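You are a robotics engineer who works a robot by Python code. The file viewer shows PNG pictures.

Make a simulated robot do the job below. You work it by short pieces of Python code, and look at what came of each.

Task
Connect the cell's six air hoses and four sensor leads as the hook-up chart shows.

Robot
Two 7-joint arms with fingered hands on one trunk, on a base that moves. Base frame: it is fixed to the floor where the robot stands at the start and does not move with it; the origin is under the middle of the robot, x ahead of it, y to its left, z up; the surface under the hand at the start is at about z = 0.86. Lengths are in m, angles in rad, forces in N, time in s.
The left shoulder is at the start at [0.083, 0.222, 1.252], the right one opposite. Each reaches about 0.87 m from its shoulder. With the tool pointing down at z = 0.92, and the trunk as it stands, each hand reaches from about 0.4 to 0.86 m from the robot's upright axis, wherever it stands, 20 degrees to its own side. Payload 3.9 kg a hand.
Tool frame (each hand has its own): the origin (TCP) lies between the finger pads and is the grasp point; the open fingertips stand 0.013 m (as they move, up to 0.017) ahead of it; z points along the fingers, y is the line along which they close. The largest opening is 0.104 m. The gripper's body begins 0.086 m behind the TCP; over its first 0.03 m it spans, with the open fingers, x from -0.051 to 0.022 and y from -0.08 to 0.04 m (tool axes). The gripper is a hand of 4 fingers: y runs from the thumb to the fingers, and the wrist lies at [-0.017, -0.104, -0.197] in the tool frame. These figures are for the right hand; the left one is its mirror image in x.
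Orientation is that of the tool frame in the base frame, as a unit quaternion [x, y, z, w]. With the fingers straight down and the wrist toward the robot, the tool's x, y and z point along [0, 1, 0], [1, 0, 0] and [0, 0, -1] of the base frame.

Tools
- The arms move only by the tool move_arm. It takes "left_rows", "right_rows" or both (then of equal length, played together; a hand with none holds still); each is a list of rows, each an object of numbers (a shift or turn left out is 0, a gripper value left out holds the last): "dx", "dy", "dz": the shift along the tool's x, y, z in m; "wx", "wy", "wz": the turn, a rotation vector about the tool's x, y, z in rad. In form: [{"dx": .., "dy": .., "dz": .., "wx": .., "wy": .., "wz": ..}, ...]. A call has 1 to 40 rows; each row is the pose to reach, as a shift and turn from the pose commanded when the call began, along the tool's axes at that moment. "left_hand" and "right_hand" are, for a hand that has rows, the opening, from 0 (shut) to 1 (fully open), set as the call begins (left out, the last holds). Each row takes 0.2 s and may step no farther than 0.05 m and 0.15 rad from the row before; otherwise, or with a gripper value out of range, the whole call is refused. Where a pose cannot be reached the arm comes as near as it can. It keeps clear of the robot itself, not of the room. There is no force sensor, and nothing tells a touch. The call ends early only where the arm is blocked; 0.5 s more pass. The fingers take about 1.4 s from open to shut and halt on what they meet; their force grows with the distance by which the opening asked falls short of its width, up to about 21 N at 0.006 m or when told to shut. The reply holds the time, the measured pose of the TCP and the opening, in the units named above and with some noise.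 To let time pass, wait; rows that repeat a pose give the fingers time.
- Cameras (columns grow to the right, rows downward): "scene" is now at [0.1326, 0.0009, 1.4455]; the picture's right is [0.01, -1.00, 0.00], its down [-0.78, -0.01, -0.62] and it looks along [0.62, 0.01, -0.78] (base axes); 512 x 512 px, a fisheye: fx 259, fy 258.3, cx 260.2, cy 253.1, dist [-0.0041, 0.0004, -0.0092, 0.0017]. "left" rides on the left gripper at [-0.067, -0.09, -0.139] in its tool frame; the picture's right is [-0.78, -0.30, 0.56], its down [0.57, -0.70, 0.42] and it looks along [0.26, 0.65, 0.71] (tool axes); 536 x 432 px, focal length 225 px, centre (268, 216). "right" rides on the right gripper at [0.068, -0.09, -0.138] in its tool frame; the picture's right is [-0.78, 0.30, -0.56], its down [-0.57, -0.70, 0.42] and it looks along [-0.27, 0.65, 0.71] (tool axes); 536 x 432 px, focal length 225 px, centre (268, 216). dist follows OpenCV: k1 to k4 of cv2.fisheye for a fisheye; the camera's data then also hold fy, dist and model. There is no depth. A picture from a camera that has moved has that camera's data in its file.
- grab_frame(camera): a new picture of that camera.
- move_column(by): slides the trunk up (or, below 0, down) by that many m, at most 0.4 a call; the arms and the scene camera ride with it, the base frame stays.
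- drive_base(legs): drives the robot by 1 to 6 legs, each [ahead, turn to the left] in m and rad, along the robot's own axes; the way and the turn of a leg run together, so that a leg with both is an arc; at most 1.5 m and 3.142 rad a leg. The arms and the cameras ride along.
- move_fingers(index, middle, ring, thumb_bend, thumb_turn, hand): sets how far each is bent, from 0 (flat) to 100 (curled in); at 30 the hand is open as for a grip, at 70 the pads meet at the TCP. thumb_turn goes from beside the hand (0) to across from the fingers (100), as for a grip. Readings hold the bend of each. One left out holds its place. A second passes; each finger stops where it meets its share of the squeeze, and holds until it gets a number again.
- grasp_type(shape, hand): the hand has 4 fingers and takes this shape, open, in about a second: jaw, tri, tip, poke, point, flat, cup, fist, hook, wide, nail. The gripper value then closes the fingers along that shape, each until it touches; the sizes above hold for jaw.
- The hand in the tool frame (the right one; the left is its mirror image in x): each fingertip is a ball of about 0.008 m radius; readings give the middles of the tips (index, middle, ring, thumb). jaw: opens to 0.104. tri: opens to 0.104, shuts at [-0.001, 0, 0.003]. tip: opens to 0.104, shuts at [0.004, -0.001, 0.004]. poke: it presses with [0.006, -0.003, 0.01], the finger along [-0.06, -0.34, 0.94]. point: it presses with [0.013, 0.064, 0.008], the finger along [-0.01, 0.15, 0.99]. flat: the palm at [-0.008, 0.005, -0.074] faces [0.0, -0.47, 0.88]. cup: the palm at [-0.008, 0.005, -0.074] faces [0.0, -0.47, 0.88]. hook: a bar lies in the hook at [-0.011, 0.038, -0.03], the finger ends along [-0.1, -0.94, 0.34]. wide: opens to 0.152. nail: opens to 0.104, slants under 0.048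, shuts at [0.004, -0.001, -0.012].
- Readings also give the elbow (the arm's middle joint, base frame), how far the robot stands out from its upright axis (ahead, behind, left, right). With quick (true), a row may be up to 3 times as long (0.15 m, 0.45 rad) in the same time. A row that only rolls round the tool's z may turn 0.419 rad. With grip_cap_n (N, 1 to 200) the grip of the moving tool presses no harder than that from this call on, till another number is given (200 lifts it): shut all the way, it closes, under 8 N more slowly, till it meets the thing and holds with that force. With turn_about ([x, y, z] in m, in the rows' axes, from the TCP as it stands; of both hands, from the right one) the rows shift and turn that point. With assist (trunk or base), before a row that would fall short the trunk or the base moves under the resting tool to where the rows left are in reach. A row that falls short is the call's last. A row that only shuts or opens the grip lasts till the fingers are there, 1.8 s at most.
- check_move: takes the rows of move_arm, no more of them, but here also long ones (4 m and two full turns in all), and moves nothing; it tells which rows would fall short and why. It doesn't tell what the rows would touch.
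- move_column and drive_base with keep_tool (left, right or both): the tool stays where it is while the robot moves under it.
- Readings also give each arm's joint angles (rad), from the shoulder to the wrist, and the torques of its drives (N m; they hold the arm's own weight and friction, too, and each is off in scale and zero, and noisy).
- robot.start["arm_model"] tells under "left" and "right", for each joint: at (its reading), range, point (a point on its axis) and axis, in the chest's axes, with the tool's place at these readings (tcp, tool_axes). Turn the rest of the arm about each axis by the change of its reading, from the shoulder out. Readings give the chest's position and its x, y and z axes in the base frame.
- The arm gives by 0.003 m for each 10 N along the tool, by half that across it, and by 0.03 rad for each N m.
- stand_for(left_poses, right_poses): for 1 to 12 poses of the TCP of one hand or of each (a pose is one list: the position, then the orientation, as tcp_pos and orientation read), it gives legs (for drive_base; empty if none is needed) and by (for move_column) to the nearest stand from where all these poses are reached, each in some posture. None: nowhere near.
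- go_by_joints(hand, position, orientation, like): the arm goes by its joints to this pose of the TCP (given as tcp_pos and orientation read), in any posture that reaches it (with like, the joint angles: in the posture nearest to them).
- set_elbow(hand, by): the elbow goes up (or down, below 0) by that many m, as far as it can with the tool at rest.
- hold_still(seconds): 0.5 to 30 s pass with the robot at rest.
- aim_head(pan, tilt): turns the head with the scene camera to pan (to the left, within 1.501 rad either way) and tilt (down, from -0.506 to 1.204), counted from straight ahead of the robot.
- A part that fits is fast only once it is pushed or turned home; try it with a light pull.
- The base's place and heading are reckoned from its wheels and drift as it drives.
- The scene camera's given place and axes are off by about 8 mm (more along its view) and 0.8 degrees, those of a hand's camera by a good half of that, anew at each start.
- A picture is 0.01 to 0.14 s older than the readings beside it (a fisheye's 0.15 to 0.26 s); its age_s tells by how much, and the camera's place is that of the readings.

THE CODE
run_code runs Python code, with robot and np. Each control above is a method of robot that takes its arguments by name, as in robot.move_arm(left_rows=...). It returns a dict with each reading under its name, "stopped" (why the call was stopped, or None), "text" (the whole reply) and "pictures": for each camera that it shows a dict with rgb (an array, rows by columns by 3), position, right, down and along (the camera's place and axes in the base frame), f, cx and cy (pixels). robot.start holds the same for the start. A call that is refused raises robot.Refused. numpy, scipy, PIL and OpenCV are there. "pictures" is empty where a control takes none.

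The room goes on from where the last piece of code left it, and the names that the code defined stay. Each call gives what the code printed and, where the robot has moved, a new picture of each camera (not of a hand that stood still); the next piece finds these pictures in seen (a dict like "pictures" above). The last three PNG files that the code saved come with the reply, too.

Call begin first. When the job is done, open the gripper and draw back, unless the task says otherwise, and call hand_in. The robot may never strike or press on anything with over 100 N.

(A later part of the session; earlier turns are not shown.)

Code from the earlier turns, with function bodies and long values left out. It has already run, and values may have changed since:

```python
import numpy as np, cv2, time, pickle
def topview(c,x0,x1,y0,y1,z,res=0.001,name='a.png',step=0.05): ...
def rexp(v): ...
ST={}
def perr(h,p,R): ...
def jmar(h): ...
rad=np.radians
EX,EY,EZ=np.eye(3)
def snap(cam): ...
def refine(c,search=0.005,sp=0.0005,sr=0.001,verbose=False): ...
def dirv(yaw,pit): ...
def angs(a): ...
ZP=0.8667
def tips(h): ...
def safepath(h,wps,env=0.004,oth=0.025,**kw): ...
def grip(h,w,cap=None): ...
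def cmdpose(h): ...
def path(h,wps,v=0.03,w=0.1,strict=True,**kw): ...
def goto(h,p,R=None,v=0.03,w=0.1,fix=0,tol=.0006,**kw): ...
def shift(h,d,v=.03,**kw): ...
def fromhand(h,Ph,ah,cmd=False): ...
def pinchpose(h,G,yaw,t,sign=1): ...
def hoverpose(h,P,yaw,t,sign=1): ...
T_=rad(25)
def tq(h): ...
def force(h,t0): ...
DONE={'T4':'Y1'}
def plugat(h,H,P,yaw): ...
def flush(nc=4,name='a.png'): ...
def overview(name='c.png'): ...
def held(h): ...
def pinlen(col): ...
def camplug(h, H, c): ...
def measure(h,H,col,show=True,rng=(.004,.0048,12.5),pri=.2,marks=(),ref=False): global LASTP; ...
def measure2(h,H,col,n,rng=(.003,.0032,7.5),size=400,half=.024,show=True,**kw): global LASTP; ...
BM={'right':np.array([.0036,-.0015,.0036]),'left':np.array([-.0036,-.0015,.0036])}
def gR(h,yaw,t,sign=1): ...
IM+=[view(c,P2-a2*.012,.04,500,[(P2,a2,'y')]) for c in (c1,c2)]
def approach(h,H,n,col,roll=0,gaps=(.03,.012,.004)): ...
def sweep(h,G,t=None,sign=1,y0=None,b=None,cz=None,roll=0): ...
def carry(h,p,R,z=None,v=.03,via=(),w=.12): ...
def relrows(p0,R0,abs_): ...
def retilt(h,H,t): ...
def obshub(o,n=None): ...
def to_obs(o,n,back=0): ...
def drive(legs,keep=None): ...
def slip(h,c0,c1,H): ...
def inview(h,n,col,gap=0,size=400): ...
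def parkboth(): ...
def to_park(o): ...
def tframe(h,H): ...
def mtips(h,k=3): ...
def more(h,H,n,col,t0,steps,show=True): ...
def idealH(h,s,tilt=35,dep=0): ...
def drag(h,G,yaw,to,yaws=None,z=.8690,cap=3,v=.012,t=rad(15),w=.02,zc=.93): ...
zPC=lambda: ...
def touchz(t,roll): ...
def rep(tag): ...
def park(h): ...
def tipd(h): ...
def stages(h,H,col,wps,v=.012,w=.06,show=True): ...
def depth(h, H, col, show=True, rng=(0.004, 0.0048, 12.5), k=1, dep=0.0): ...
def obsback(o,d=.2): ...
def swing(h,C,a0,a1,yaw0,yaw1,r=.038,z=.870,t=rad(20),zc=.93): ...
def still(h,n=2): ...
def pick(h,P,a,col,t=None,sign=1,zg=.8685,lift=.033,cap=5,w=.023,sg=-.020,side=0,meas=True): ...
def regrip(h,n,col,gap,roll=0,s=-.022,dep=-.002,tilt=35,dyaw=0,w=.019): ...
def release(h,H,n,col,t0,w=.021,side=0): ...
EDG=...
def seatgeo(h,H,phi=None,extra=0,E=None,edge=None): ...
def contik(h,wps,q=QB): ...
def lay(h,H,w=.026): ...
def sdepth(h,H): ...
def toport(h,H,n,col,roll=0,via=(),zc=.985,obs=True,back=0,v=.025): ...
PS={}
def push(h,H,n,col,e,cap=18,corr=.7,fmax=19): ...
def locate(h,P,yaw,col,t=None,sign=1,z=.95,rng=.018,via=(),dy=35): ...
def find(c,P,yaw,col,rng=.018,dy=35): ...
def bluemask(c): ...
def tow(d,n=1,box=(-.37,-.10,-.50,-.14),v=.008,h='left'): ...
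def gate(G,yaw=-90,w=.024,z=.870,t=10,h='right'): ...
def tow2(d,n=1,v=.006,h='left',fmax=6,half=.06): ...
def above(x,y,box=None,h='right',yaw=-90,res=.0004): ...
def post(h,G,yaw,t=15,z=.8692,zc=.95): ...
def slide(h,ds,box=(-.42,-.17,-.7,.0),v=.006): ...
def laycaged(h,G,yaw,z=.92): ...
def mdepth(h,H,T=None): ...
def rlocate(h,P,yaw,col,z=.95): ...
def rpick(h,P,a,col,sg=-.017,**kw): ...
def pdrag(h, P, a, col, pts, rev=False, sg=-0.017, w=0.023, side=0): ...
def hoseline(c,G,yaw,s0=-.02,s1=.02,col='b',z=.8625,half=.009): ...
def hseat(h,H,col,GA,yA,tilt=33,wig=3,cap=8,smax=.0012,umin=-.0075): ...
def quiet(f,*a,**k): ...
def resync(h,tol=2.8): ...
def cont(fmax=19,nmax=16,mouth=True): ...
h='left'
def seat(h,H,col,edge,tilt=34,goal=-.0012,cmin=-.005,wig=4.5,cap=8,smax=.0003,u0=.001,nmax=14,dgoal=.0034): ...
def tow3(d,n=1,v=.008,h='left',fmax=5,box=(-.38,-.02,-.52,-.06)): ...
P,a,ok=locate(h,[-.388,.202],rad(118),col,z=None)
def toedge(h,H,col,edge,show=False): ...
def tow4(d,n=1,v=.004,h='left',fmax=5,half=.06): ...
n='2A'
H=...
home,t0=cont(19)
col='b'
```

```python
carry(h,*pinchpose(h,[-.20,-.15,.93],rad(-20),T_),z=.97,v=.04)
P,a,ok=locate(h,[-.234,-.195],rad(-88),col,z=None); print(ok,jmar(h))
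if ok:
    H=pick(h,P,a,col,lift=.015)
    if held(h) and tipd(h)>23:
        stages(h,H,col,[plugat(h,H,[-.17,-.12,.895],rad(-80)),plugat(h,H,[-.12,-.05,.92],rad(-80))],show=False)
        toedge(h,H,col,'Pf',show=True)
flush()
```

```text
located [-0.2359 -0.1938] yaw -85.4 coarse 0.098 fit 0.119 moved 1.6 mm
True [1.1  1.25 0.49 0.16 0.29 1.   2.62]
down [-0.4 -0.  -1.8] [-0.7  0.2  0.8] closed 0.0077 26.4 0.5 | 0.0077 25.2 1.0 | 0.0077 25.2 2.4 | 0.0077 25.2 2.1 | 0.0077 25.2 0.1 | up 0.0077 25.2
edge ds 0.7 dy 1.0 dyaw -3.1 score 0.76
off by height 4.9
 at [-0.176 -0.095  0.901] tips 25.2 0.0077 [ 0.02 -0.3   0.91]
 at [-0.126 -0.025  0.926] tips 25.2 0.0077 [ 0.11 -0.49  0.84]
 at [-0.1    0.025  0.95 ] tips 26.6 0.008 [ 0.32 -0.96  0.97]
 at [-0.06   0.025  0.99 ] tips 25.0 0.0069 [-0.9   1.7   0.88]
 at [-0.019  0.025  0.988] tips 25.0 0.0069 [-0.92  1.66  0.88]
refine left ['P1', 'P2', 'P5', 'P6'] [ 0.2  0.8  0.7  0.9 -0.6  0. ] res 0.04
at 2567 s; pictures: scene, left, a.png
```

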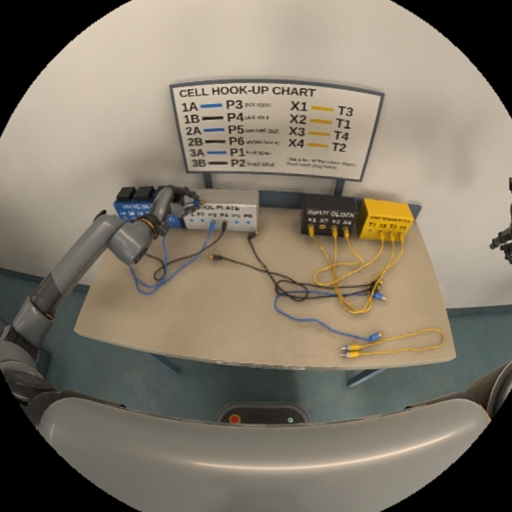

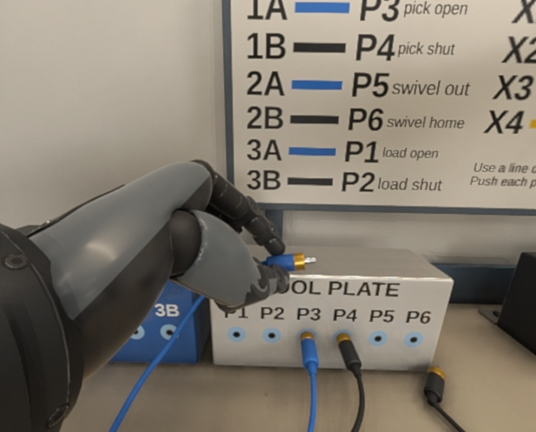

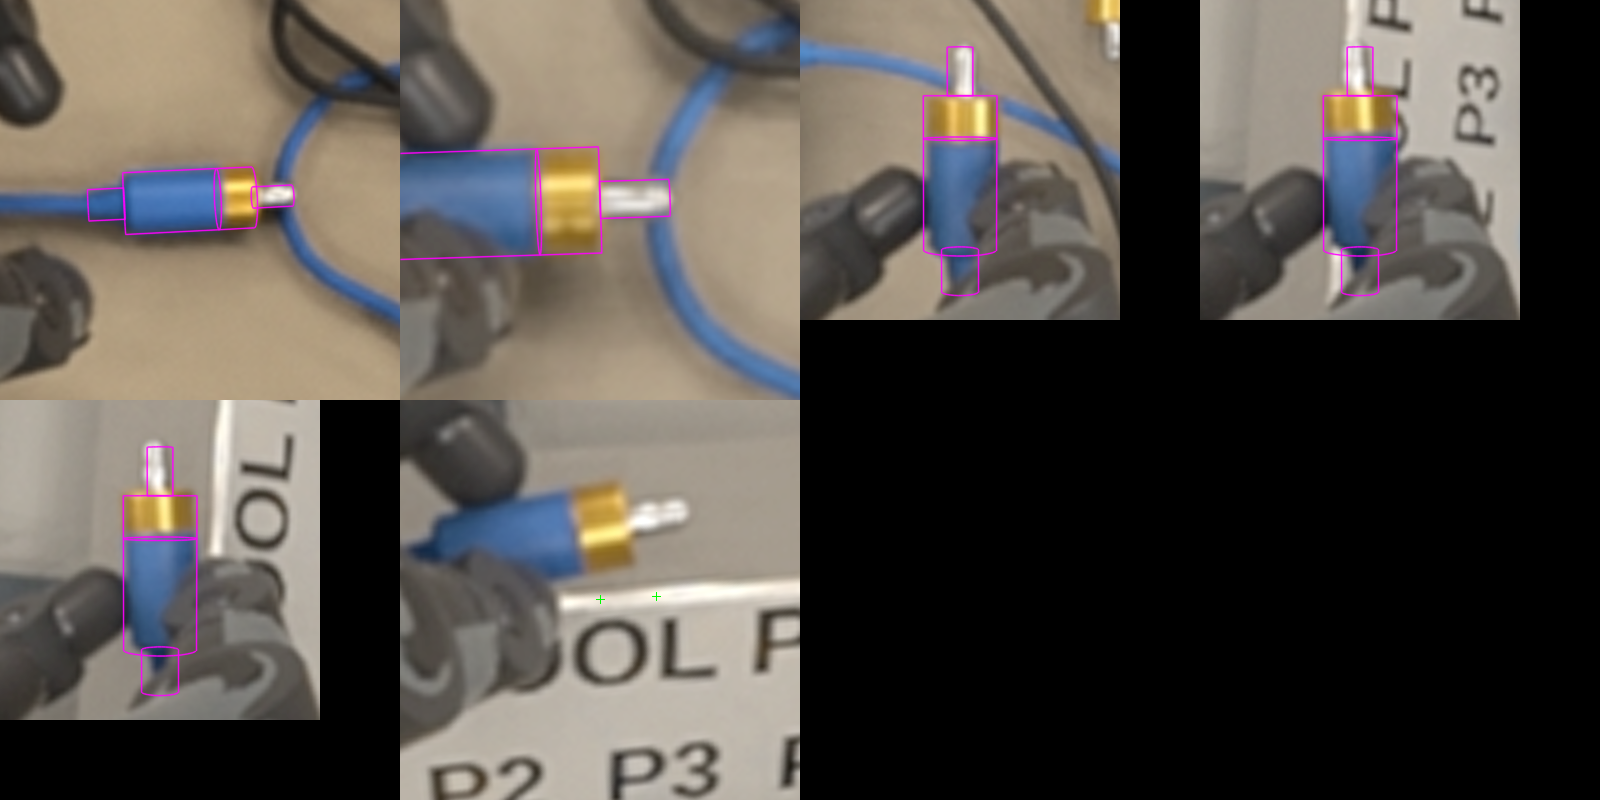

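```python
H=measure(h,H,col,show=False)
H,dep=seat(h,H,col,'Pf',u0=.001)
n='P5'; roll=rad(-10)
H=toport(h,H,n,col,roll=roll,via=[([-.13,.02,.98],gR(h,rad(-60),T_))],zc=.96); resync(h); dep=sdepth(h,H); flush()
```

```text
edge ds 0.5 dy -1.9 dyaw 10.4 score 0.81
  free 8.4/7.4 [ 0.3 -0.   0.2]
  free 8.7/6.4 [ 0.3 -0.   0.2]
off 3.4
  cmd 1.0 at 3.4 lat [-0.9 -0.  -0.7] F 4.3 slip -0.6 0.9 net 0.4 (0.98) 25.4 depth 4.2
  cmd 0.4 at 1.3 lat [ 0.3 -0.   0.2] F 3.3 slip -1.5 2.0 net 1.6 (0.98) 26.4 depth 6.6
edge ds 0.6 dy -1.9 dyaw -2.4 score 0.75
seated 24.3 0.0074 depth 7.1
posture differs [-0.01  1.65 -0.54  1.9   0.61  1.19  0.26] [1.127, 1.819, -1.827, 1.976, 0.787, 1.319, 0.089]
ref 2 None [ 0.3  0.4  0.1  0.3 -0.2 -0.1] | edge ds 1.1 dy 0.2 dyaw -5.4 score 0.69
stereo dz -3.0 dpitch 7.2  scores 0.47 0.73
   tip-port mm [-48.   -2.2   0.4] angles [-9.8  7.1] lag [ 0.1  1.2 -0.8]
ref 2 0.84 [-0.2  0.6  0.6  0.3 -0.4  0.6] | edge ds 0.2 dy -0.4 dyaw 2.5 score 0.70
stereo dz -1.1 dpitch -7.4  scores 0.48 0.80
   tip-port mm [-42.8   0.7  -0.9] angles [ 4.7 -7.4] lag [ 1.   2.  -0.8]
DEPTH 6.3 side 1.0 s -24.1 tilt 31 tips 23.6
DEPTH 6.3 side 1.0 s -24.1 tilt 31 tips 23.6
at 2601 s; pictures: scene, right, left, a.png
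```

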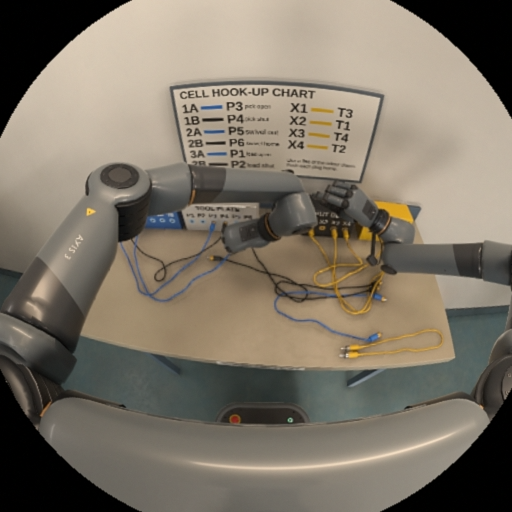

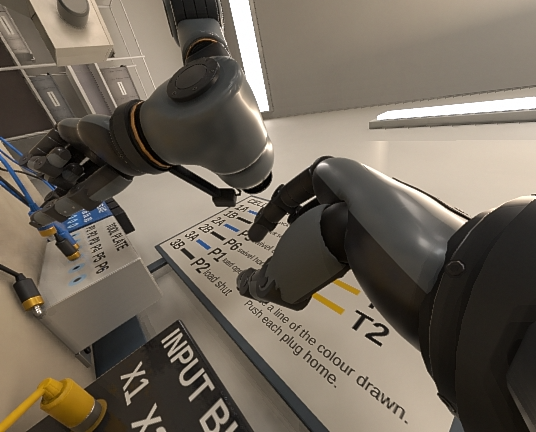

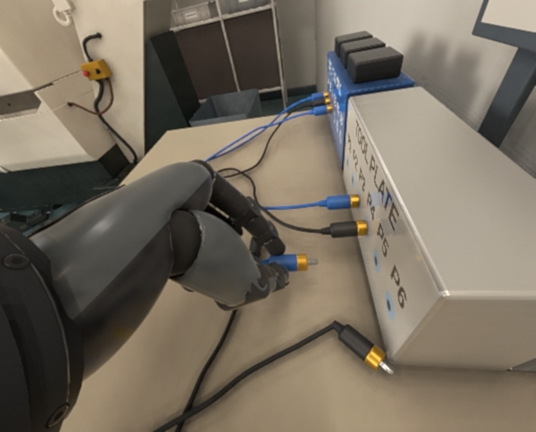

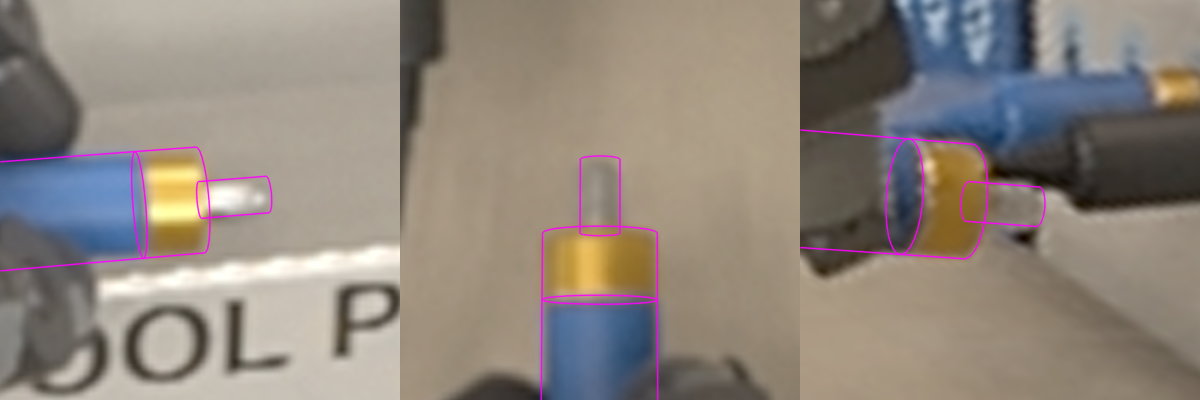

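```python
grip(h,0,cap=5)
stages(h,H,col,[plugat(h,H,[-.055,-.075,.885],rad(-10))],show=False)
P,yw=lay(h,H); P,a,ok=locate(h,P,yw,col,z=None); print(ok); flush()
```

```text
at [-0.084 -0.073  0.892] tips 23.2 0.0091 [0.14 0.26 0.95]
located [-0.0712 -0.106 ] yaw -43.0 coarse 0.331 fit 0.092 moved 20.4 mm
False
at 2609 s; pictures: scene, left, a.png
```

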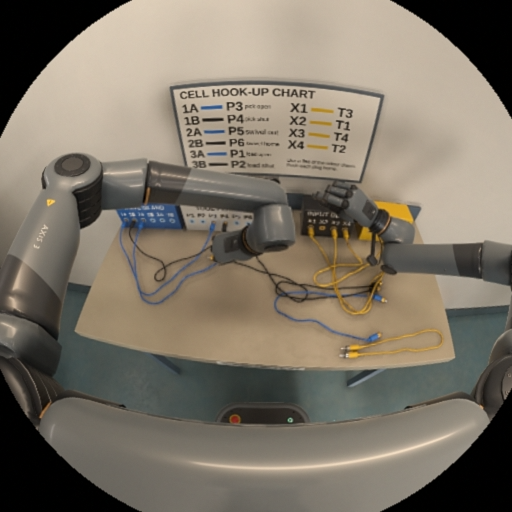

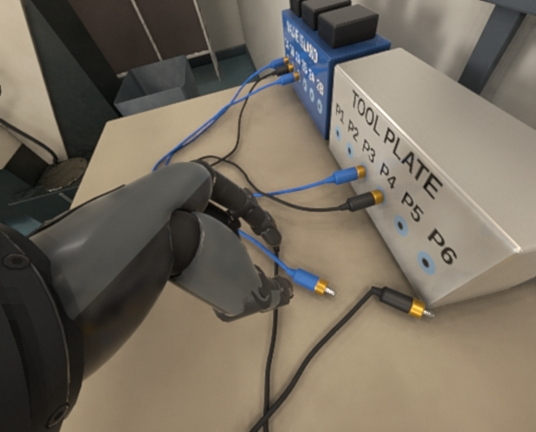

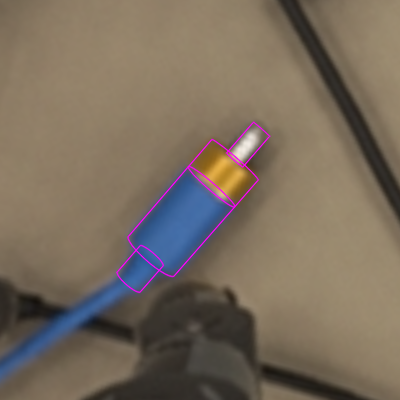

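```python
def seat(h,H,col,edge,tilt=34,goal=-.0014,cmin=-.005,wig=4.5,cap=8,smax=.0006,u0=.001,nmax=14,dgoal=.0034):
    if tilt: H=retilt(h,H,rad(tilt))
    p,R,d,off,H2=seatgeo(h,H,edge=edge); n=R@tframe(h,H)[0]; E=np.array(EDG[edge][0]); ax=dirv(rad(EDG[edge][1]),0); k0=.0014 if edge=='Pf' else 0
    safepath(h,[(p+d*.022,R)]); assert held(h); resync(h,4.5)
    c=refine(snap(h)); Pc=camplug(h,H,c)[0]; p=p-np.clip(Pc-fromhand(h,*H)[0],-.002,.002)
    def wg(u,bias):
        pc=p+bias+d*u; C=pc+R@BM[h]; W=[rexp(n*rad(w)) for w in (wig,-wig,0)]
        path(h,[(pc,R)]+[(C+Qw@(pc-C),Qw@R) for Qw in W],v=.001,w=.06)
        e=perr(h,p,R)[0]; return -e@d,e-d*(e@d)-ax*(e@ax)
    u=max(off,.002)+.004; goto(h,p+d*u,R,v=.006); bias=np.zeros(3)
    for k in range(2):
        rem,lat=wg(u,bias); bias=bias+.5*lat-.3*d*(rem-u); print('  free %.1f/%.1f'%(rem*1000,u*1000),(lat*1000).round(1)); u-=.001
    t0=tq(h); c0=snap(h); u=min(u-.001,u0); goto(h,p+bias+d*u,R,v=.0015); grip(h,0,cap=1.5); print('off %.1f'%(off*1000)); rep_=False
    for it in range(nmax):
        rem,lat=wg(u,bias); c=snap(h); s=slip(h,c0,c,H); F=force(h,t0); Fd=max(-F@d,0); sl=s[1]*(1 if h=='left' else -1)-.00012*Fd-k0
        Hm=quiet(measure,h,H2,col,show=False); dep,Hm=mdepth(h,Hm,np.mean(tips(h),0)); td=tipd(h)
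        print('  cmd %.1f at %.1f'%(u*1000,rem*1000),'lat',(lat*1000).round(1),'F %.1f'%Fd,'slip %.1f %.1f net %.1f (%.2f)'%(s[0]*1000,s[1]*1000,sl*1000,s[2]),td,'depth %.1f'%(dep*1000))
        if rem<goal or (rem<.0008 and (sl>smax or (dep<dgoal and td>26))) or (sl>.0014 and dep<.004) or abs(s[1])>.0042 or u<=cmin+1e-5 or np.linalg.norm(F)>15: break
        rep_=Fd>7 and not rep_
        if not rep_: u=max(u-(.0006 if rem>.001 else .0004),cmin)
        bias=bias+.2*lat
    shift(h,d*max(rem-u-.0005,0),v=.002); grip(h,0,cap=cap); shift(h,d*.02,v=.006)
    Hm=measure(h,H2,col); dep,Hd=mdepth(h,Hm); print('seated',tipd(h),ST[h+'_gripper_width'],'depth %.1f'%(dep*1000))
    return (Hm[0]+.4*(Hd[0]-Hm[0]),Hm[1]),dep
P,a,ok=locate(h,P,angs(a)[0],col,z=None); print(ok)
if ok:
    H=pick(h,P,a,col,lift=.015,sg=-.0175)
    if held(h) and tipd(h)>23:
        stages(h,H,col,[plugat(h,H,[-.10,-.06,.92],rad(-70))],show=False)
        toedge(h,H,col,'Pf'); H,dep=seat(h,H,col,'Pf',u0=.001)
flush()
```

```text
located [-0.0712 -0.1056] yaw -43.1 coarse 0.068 fit 0.093 moved 1.3 mm
True
down [ 1.2  0.4 -0.7] [-1.8 -0.1  2.5] closed 0.0045 25.1 -0.7 | 0.0037 24.3 -0.5 | 0.0037 24.3 0.6 | 0.0038 24.3 1.6 | 0.005 24.3 1.5 | up 0.0046 24.7
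edge ds 0.6 dy -0.7 dyaw -0.9 score 0.72
off by height 4.0
 at [-0.108 -0.038  0.926] tips 24.7 0.0043 [-0.17  0.25  0.96]
 at [-0.1    0.025  0.95 ] tips 24.7 0.0048 [ 0.11 -0.41  0.93]
 at [-0.06   0.025  0.99 ] tips 24.7 0.0017 [0.08 0.7  0.83]
 at [-0.018  0.025  0.988] tips 23.6 0.0008 [-0.59  0.07  0.85]
refine left ['3B', 'P1', 'P2', 'P5', 'P6'] [ 0.1  0.  -0.6 -0.1  0.4 -0.3] res 0.08
  free 8.5/8.0 [0.1 0.  0.1]
  free 8.7/7.0 [0.6 0.  0.5]
off 4.0
  cmd 1.0 at 4.5 lat [-0.2  0.  -0.2] F 6.1 slip -0.5 -0.4 net -2.5 (0.99) 25.3 depth 4.7
  cmd 0.4 at 2.6 lat [-0.1  0.  -0. ] F 3.8 slip -0.9 -0.4 net -2.3 (0.99) 25.1 depth 4.0
  cmd -0.2 at 2.9 lat [-0.2  0.  -0.2] F 3.3 slip -1.4 -0.5 net -2.3 (0.99) 26.7 depth 1.7
  cmd -0.8 at 1.5 lat [1.4 0.  1.1] F 0.0 slip -1.8 -0.2 net -1.6 (0.99) 25.6 depth 1.6
  cmd -1.4 at 0.5 lat [1.3 0.  1. ] F 2.2 slip -2.4 0.0 net -1.6 (0.99) 25.8 depth 0.7
  cmd -1.8 at 1.2 lat [-0.7  0.  -0.6] F 2.9 slip -3.0 1.4 net -0.4 (0.98) 28.1 depth -0.7
  cmd -2.4 at -1.8 lat [-0.3 -0.  -0.2] F 0.1 slip -3.6 2.4 net 1.0 (0.97) 26.0 depth -1.9
edge ds 4.5 dy 1.3 dyaw -5.1 score 0.75
seated 24.8 0.0048 depth -3.3
at 2655 s; pictures: scene, left, a.png
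```

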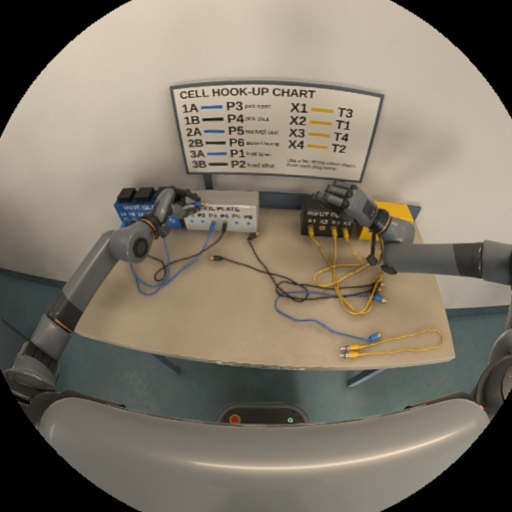

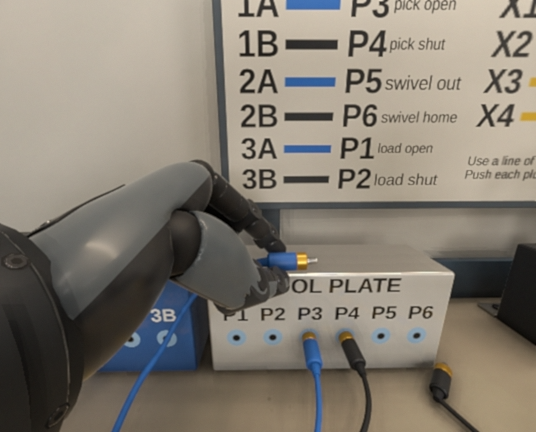

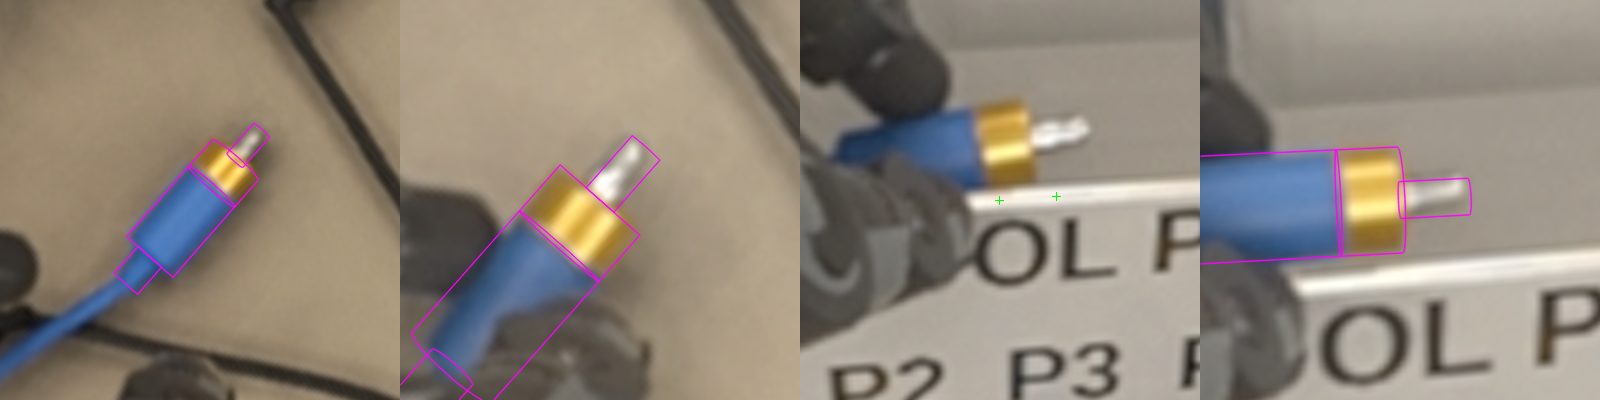

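```python
grip(h,0,cap=6)
H=toport(h,H,n,col,roll=roll,via=[([-.13,.02,.98],gR(h,rad(-60),T_))],zc=.96); resync(h); dep=sdepth(h,H)
if -.0045<dep<.0025 and tipd(h)>23:
    H,e=approach(h,H,n,col,roll=roll); sdepth(h,H)
flush()
```

```text
ref 2 None [ 0.6 -0.1 -0.  -0.1 -0.3 -0.5] | edge ds -0.1 dy -3.4 dyaw -5.0 score 0.73
stereo dz -1.0 dpitch -7.9  scores 0.54 0.62
   tip-port mm [-51.   -5.8  -3.5] angles [ 0.7 -8. ] lag [1.1 2.  0.6]
ref 2 None [ 0.3 -0.1 -0.4 -0.2 -0.  -0.4] | edge ds 0.5 dy 0.7 dyaw -4.3 score 0.76
stereo dz -0.1 dpitch 1.4  scores 0.56 0.85
   tip-port mm [-42.8  -2.4   0.2] angles [-5.7  1.2] lag [ 2.6  0.8 -0.1]
DEPTH -2.7 side 1.4 s -23.0 tilt 34 tips 24.6
DEPTH -2.8 side 1.1 s -22.6 tilt 34 tips 24.1
ref 2 None [ 0.8 -0.   0.5  0.3 -0.5 -0.5] | edge ds 0.2 dy 0.2 dyaw 3.3 score 0.74
stereo dz 0.9 dpitch 2.2  scores 0.54 0.82
   tip-port mm [-29.8   0.1   2.7] angles [2.  2.3] lag [ 1.5  1.4 -0.9]
ref 1 0.69 [-1.6  0.9  0.2  0.5  0.7  0.8] | edge ds 0.2 dy 0.0 dyaw 0.2 score 0.71
stereo dz -0.3 dpitch -0.7  scores 0.50 0.75
   tip-port mm [-13.7   0.8  -0.6] angles [ 2.  -0.8] lag [-0.3  1.7 -0.2]
ref 1 0.71 [-0.4  0.6  0.4  0.4  0.1  0.2] | edge ds -0.4 dy -0.3 dyaw -4.6 score 0.68
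stereo dz -1.1 dpitch -1.1  scores 0.47 0.63
   tip-port mm [-4.3 -2.2 -1.5] angles [-3.9 -1.5] lag [1.5 1.8 0.2]
DEPTH -2.4 side 1.3 s -23.2 tilt 34 tips 25.5
at 2670 s; pictures: scene, left, a.png
```

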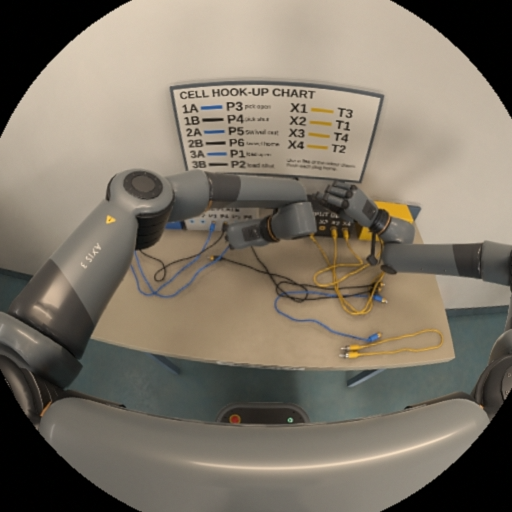

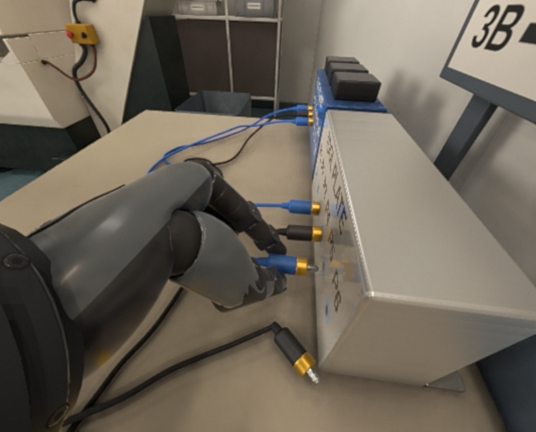

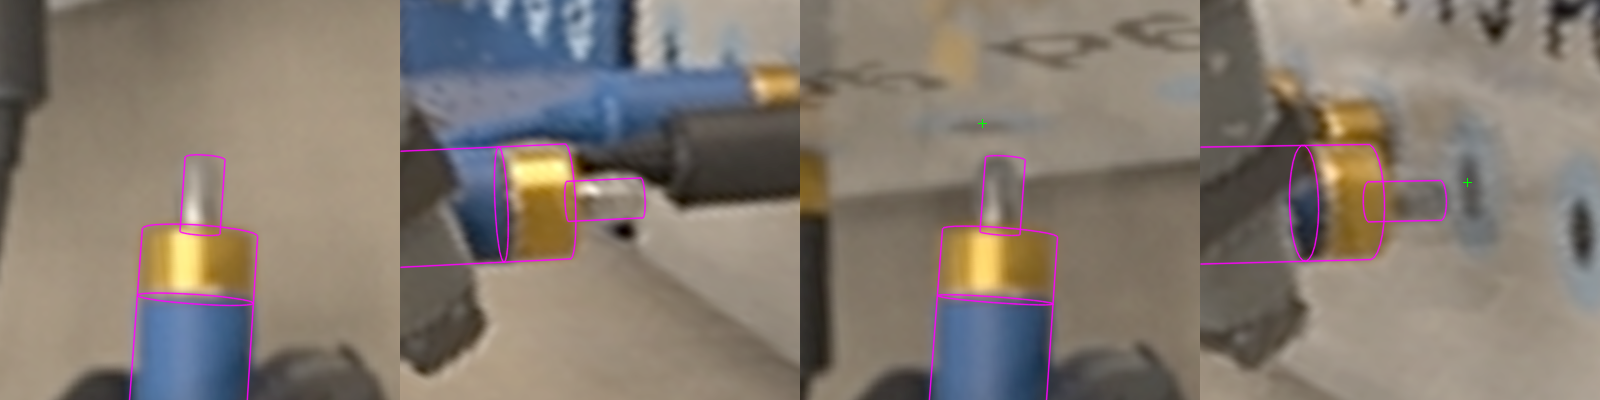

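```python
grip(h,0,cap=8.5); print(tipd(h))
for k in range(2):
    H,e=measure2(h,H,col,n,zr=.002,pr=3,ppri=1,show=False)
    P_,a_=LASTP[0],LASTP[1]; p0,R0=cmdpose(h); Q=rexp(np.cross(a_,EX)*.7); tip=fromhand(h,*H,cmd=True)[0]+EX*pinlen(col)
    goto(h,tip+Q@(p0-tip)+[-.004-e[0],-.8*e[1],-.8*e[2]],Q@R0,v=.002,w=.04)
H,e=measure2(h,H,col,n,zr=.001,pr=2,ppri=3); sdepth(h,H); flush()
```

```text
23.8
ref 1 0.72 [-0.2  0.5  0.4  0.4  0.   0.2] | edge ds -0.5 dy -0.4 dyaw -1.4 score 0.68
stereo dz -0.7 dpitch -1.9  scores 0.47 0.62
   tip-port mm [-4.7 -1.7 -1.4] angles [-1.5 -2.3] lag [1.9 2.  0.3]
ref 1 0.74 [-0.6  0.2  0.   0.1  0.2  0.3] | edge ds 0.1 dy -0.3 dyaw 1.5 score 0.68
stereo dz -0.0 dpitch 3.2  scores 0.46 0.55
   tip-port mm [-3.6 -0.3  1.5] angles [-1.   2.6] lag [ 0.8  1.  -1.6]
ref 1 0.67 [-0.6  0.1 -0.1 -0.   0.3  0.3] | edge ds -0.1 dy 0.4 dyaw -1.5 score 0.69
stereo dz 0.1 dpitch -2.3  scores 0.48 0.56
   tip-port mm [-4.2 -0.7 -1.2] angles [-1.3 -1.5] lag [ 1.5  1.5 -0.7]
DEPTH -2.0 side 1.2 s -23.0 tilt 33 tips 23.8
at 2672 s; pictures: scene, a.png
```

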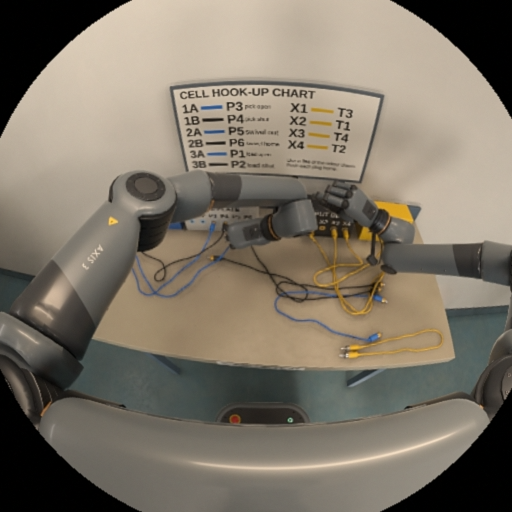

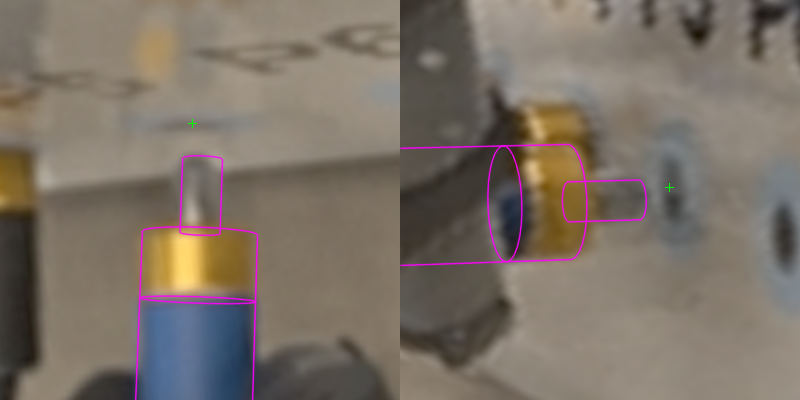

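```python
PS['F']=0
home,t0=push(h,H,n,col,e,cap=15,fmax=8); print(home); flush()
```

```text
gap 8.9 side -1.4 dy 0.0 slip 0.1 (1.00) lag [2.1 1.  0.6] F [ 0.9  1.1 -0.2] 23.8
 gap 7.9 side -1.2 dy 0.0 slip 1.2 (0.99) lag [3.  0.9 0.2] F [ 2.9  0.4 -0.4] 22.4
 gap 6.1 side -0.0 dy 0.9 slip 2.1 (0.98) lag [ 3.3 -0.1 -0.8] F [ 6.4 -0.9 -0.5] 21.6
 gap 4.2 side -1.4 dy 0.4 slip 2.3 (0.97) lag [ 3.5  1.  -0.8] F [ 9.4 -1.2 -0.6] 21.6
no refs 0.11
False
at 2676 s; pictures: scene, left, a.png
```

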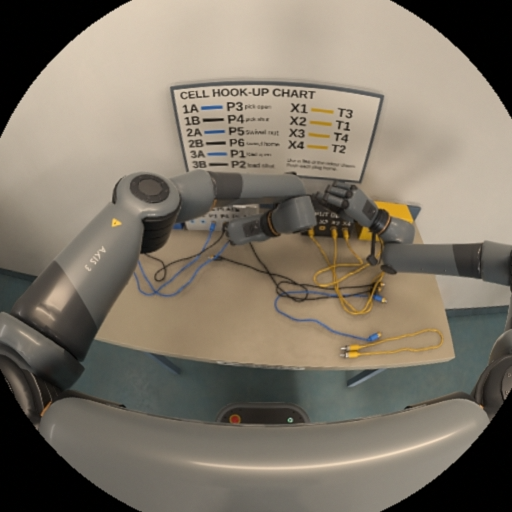

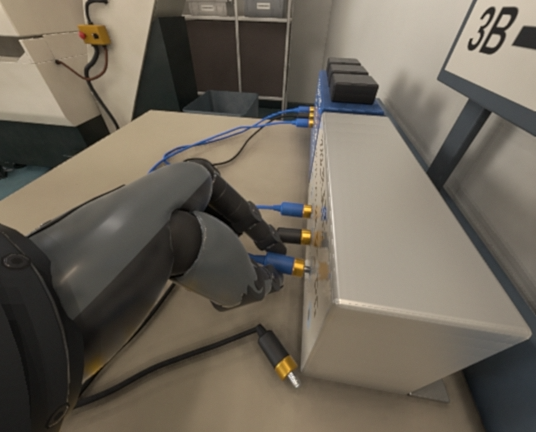

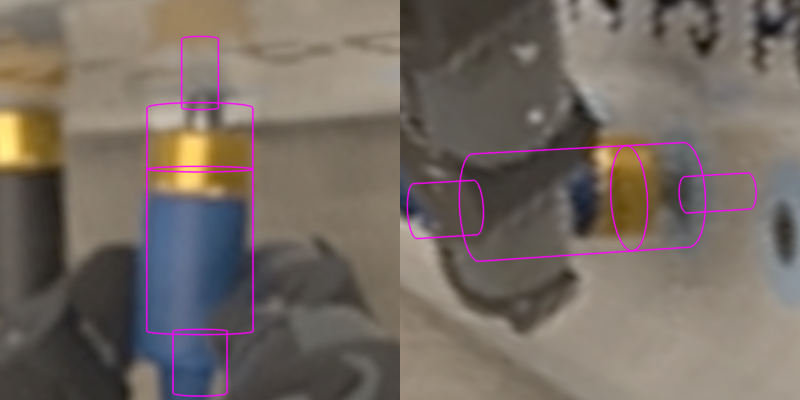

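```python
more(h,H,n,col,t0,[(1,-1,-1.5),(2,-.7,-.7),(2,-.3,0)]); print(tipd(h)); flush()
```

```text
(1, -1, -1.5) lag [ 5.6  1.6 -1.7] F [10.4 -1.5 -1.1] [ 0.0038 -0.0124  0.0027]
no refs 0.47
(2, -0.7, -0.7) lag [ 7.5  2.5 -0.7] F [12.2 -1.4 -0.4] [ 0.0019 -0.0117  0.0034]
no refs 0.44
(2, -0.3, 0) lag [ 4.9  0.6 -1.8] F [10.9 -0.2 -1. ] [ 0.0019 -0.0117  0.0034]
no refs 0.25
21.5
at 2679 s; pictures: scene, left, a.png
```

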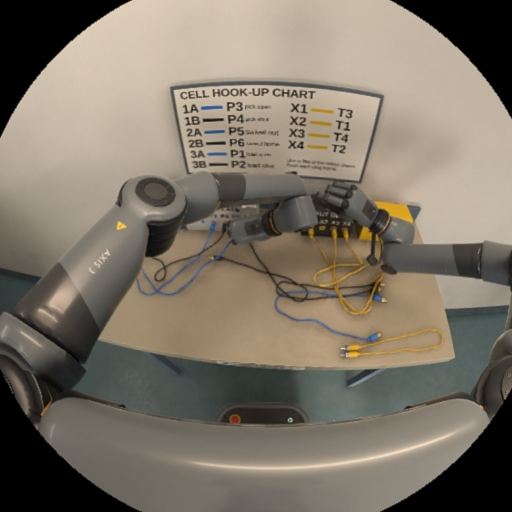

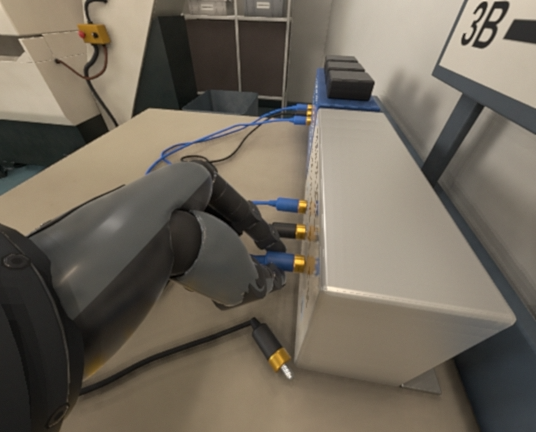

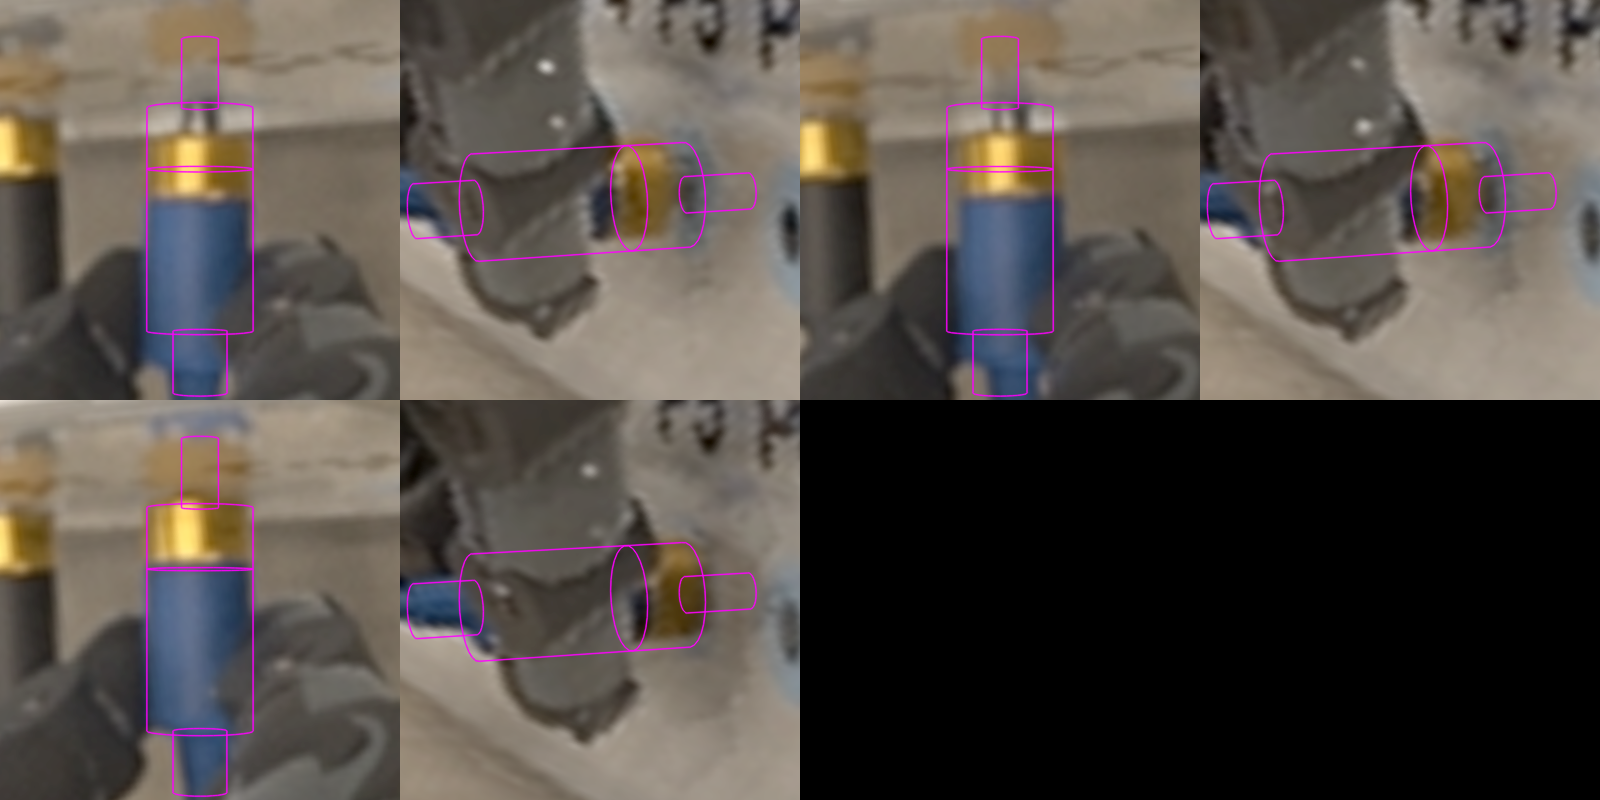

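```python
more(h,H,n,col,t0,[(2,0,0),(1.5,0,0)],show=False)
release(h,H,n,col,t0,w=.019); DONE['P5']='B2b'; flush()
shift(h,[0,0,.04],v=.02); carry(h,*park(h),z=1.0,v=.05); to_park('right'); overview()
```

```text
(2, 0, 0) lag [ 6.5  0.6 -1.4] F [13.1 -0.8 -2.3] [ 0.0014 -0.0121  0.0026]
(1.5, 0, 0) lag [ 7.   0.7 -0.2] F [15.2 -0.3 -2.2] [ 0.0031 -0.0106  0.0022]
pull F [-7.1  0.  -1.5] from [ 2.  -1.  -0.9] moved -2.6
at 2700 s; pictures: scene, right, left, a.png, c.png
```

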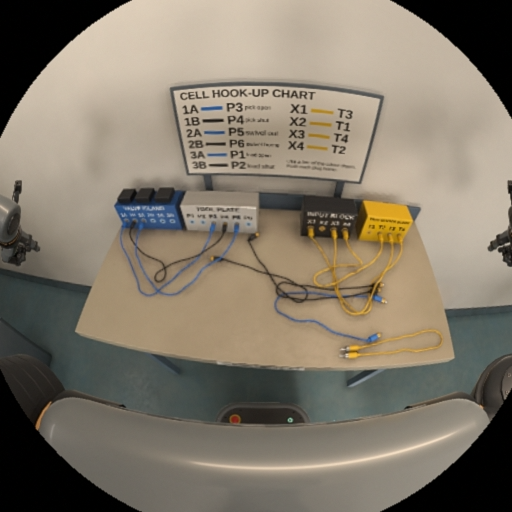

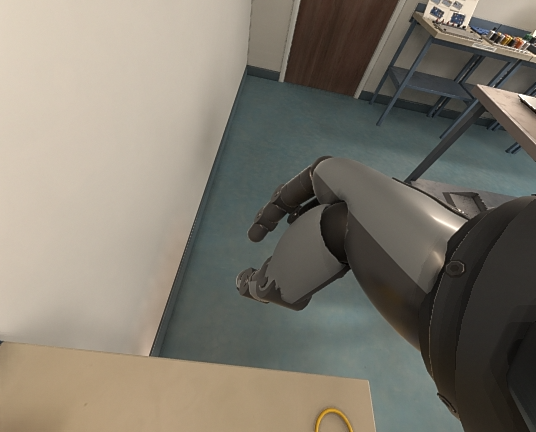

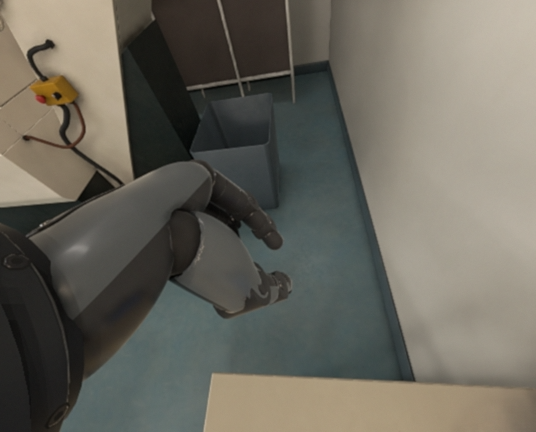

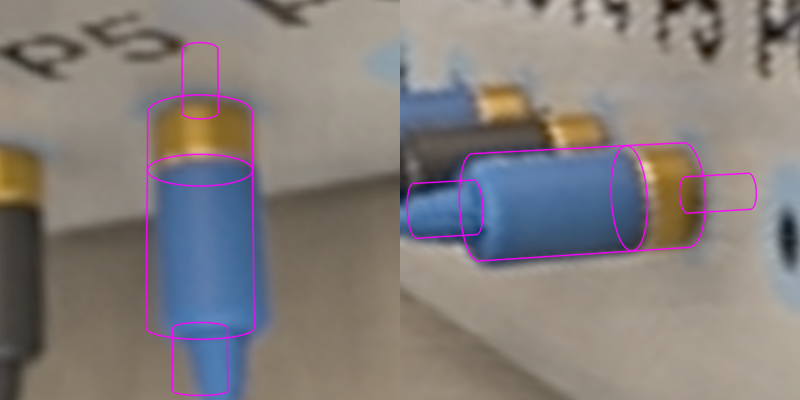

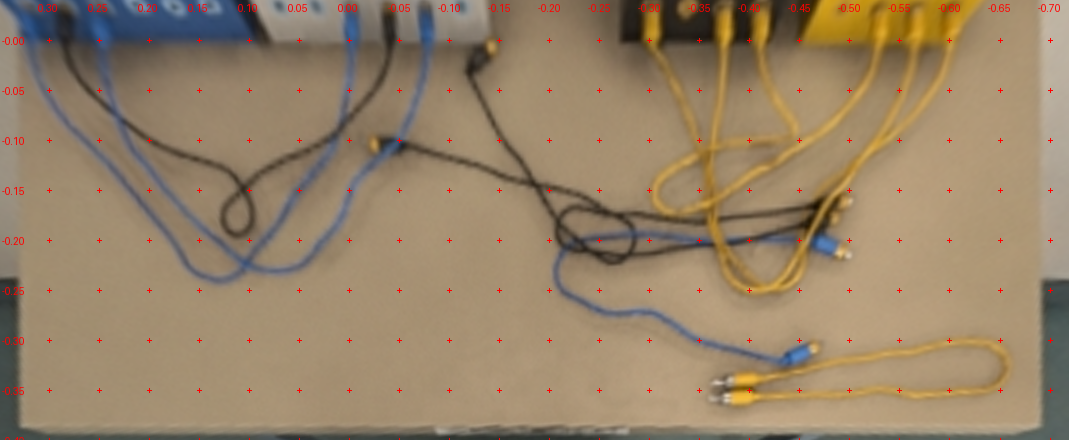

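```python
o='right'
carry(o,*pinchpose(o,[-.26,-.36,.96],rad(-90),rad(10)),z=1.0,v=.05); still(o); c=snap(o)
IM.append(np.array(topview(c,-.29,-.13,-.56,-.32,.866,.00032,None,step=.02)))
carry(o,*pinchpose(o,[-.27,-.17,.96],rad(-90),rad(10)),v=.05); still(o); c=snap(o)
IM.append(np.array(topview(c,-.29,-.13,-.38,-.14,.866,.00032,None,step=.02))); flush(2)
```

```text
at 2708 s; pictures: scene, right, a.png
```

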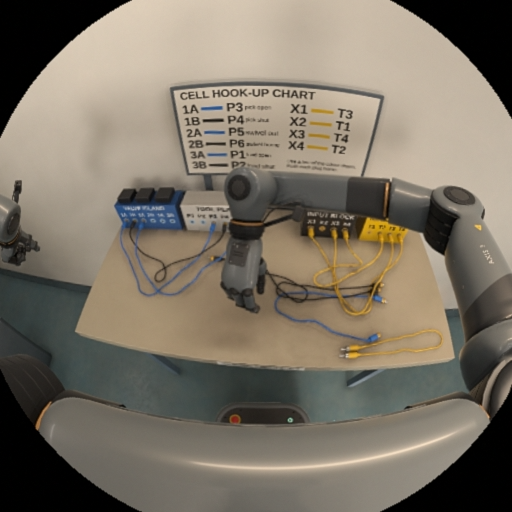

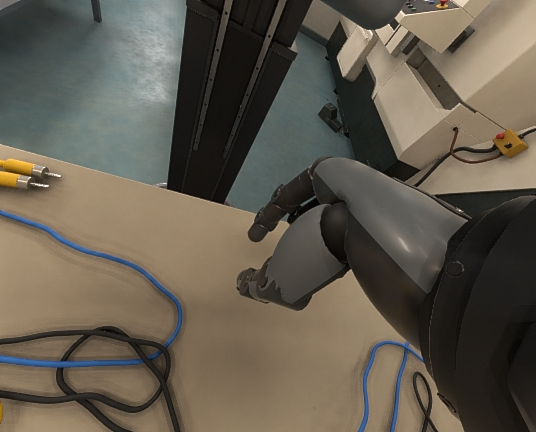

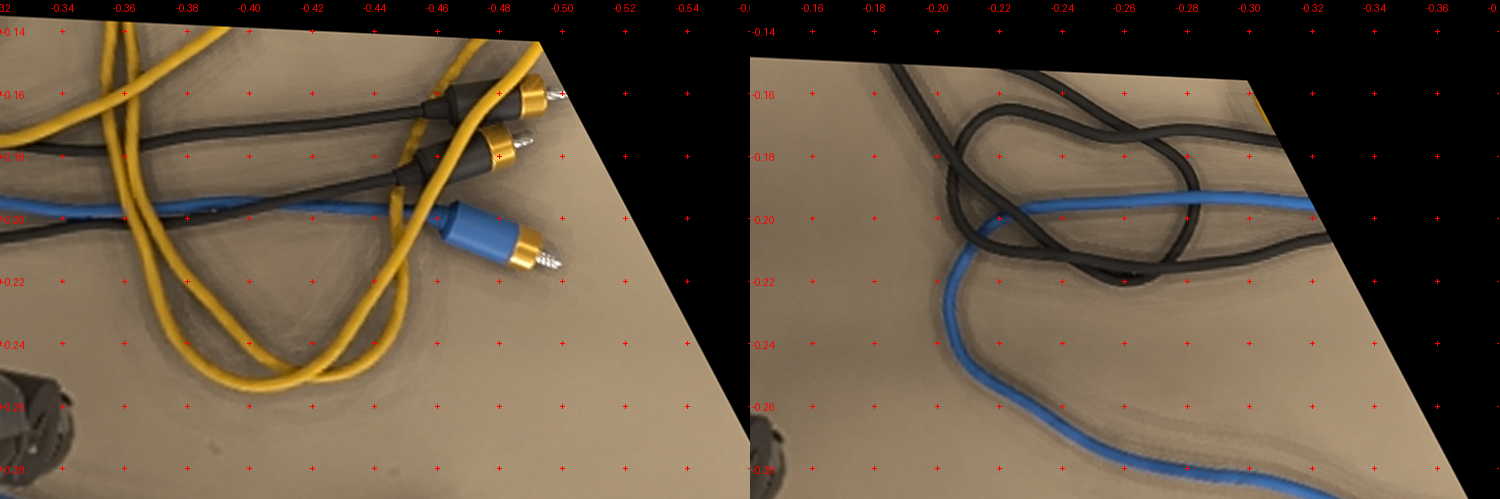

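```python
carry(o,*park(o),z=1.0,v=.05)
h='left'; col='k'; grip(h,.02)
carry(h,*hoverpose(h,np.r_[-.06,-.14,ZP],rad(28),rad(20)),z=.98,v=.04); still(h); c=snap(h)
IM.append(np.array(topview(c,-.16,.02,-.23,-.06,.8625,.0003,None,step=.02))); flush()
```

```text
at 2716 s; pictures: scene, right, left, a.png
```

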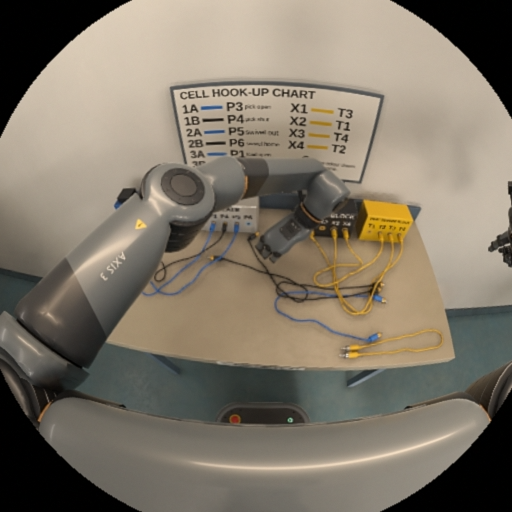

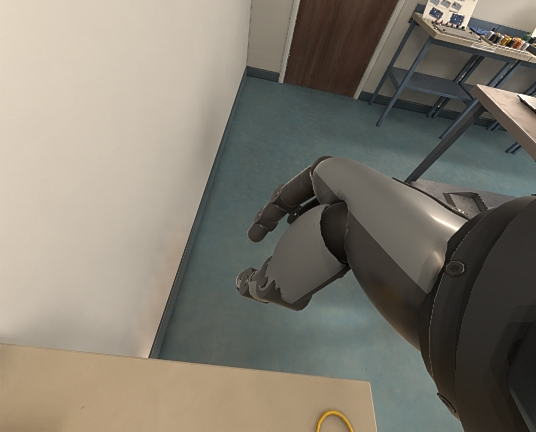

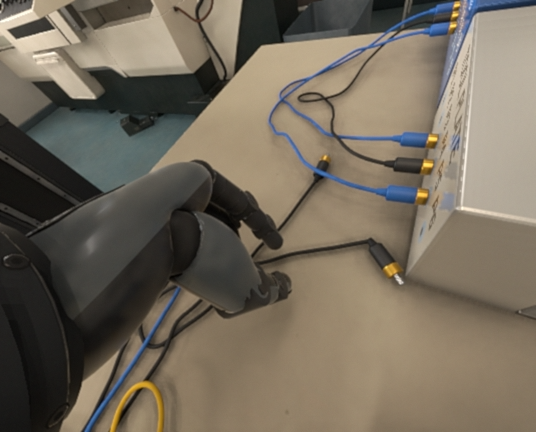

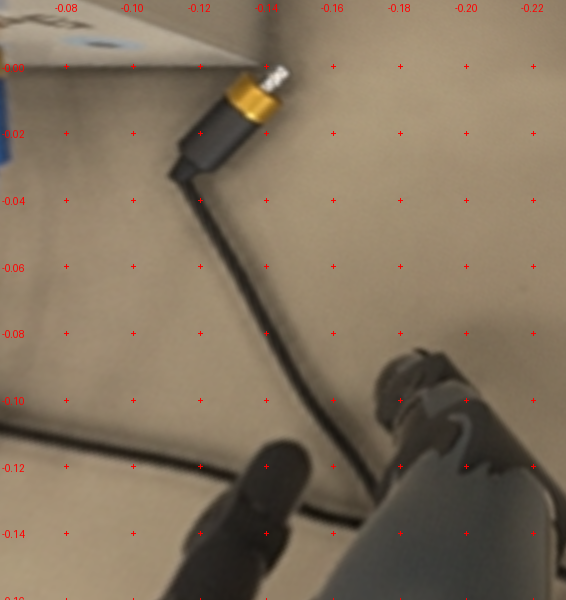

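```python
drag(h,[-.06,-.132],rad(27),[[-.075,-.165],[-.09,-.20]],yaws=[rad(15),rad(-5)],z=.8700,v=.006,zc=None)
carry(h,*hoverpose(h,np.r_[-.04,-.20,ZP],rad(0),T_),v=.03); still(h); c=snap(h)
IM.append(np.array(topview(c,-.14,.02,-.27,-.10,ZP,.0004,None,step=.02))); flush()
```

```text
closed 0.0 0.0103 [ 0.6  2.6 -1.3]
at 2727 s; pictures: scene, left, a.png
```

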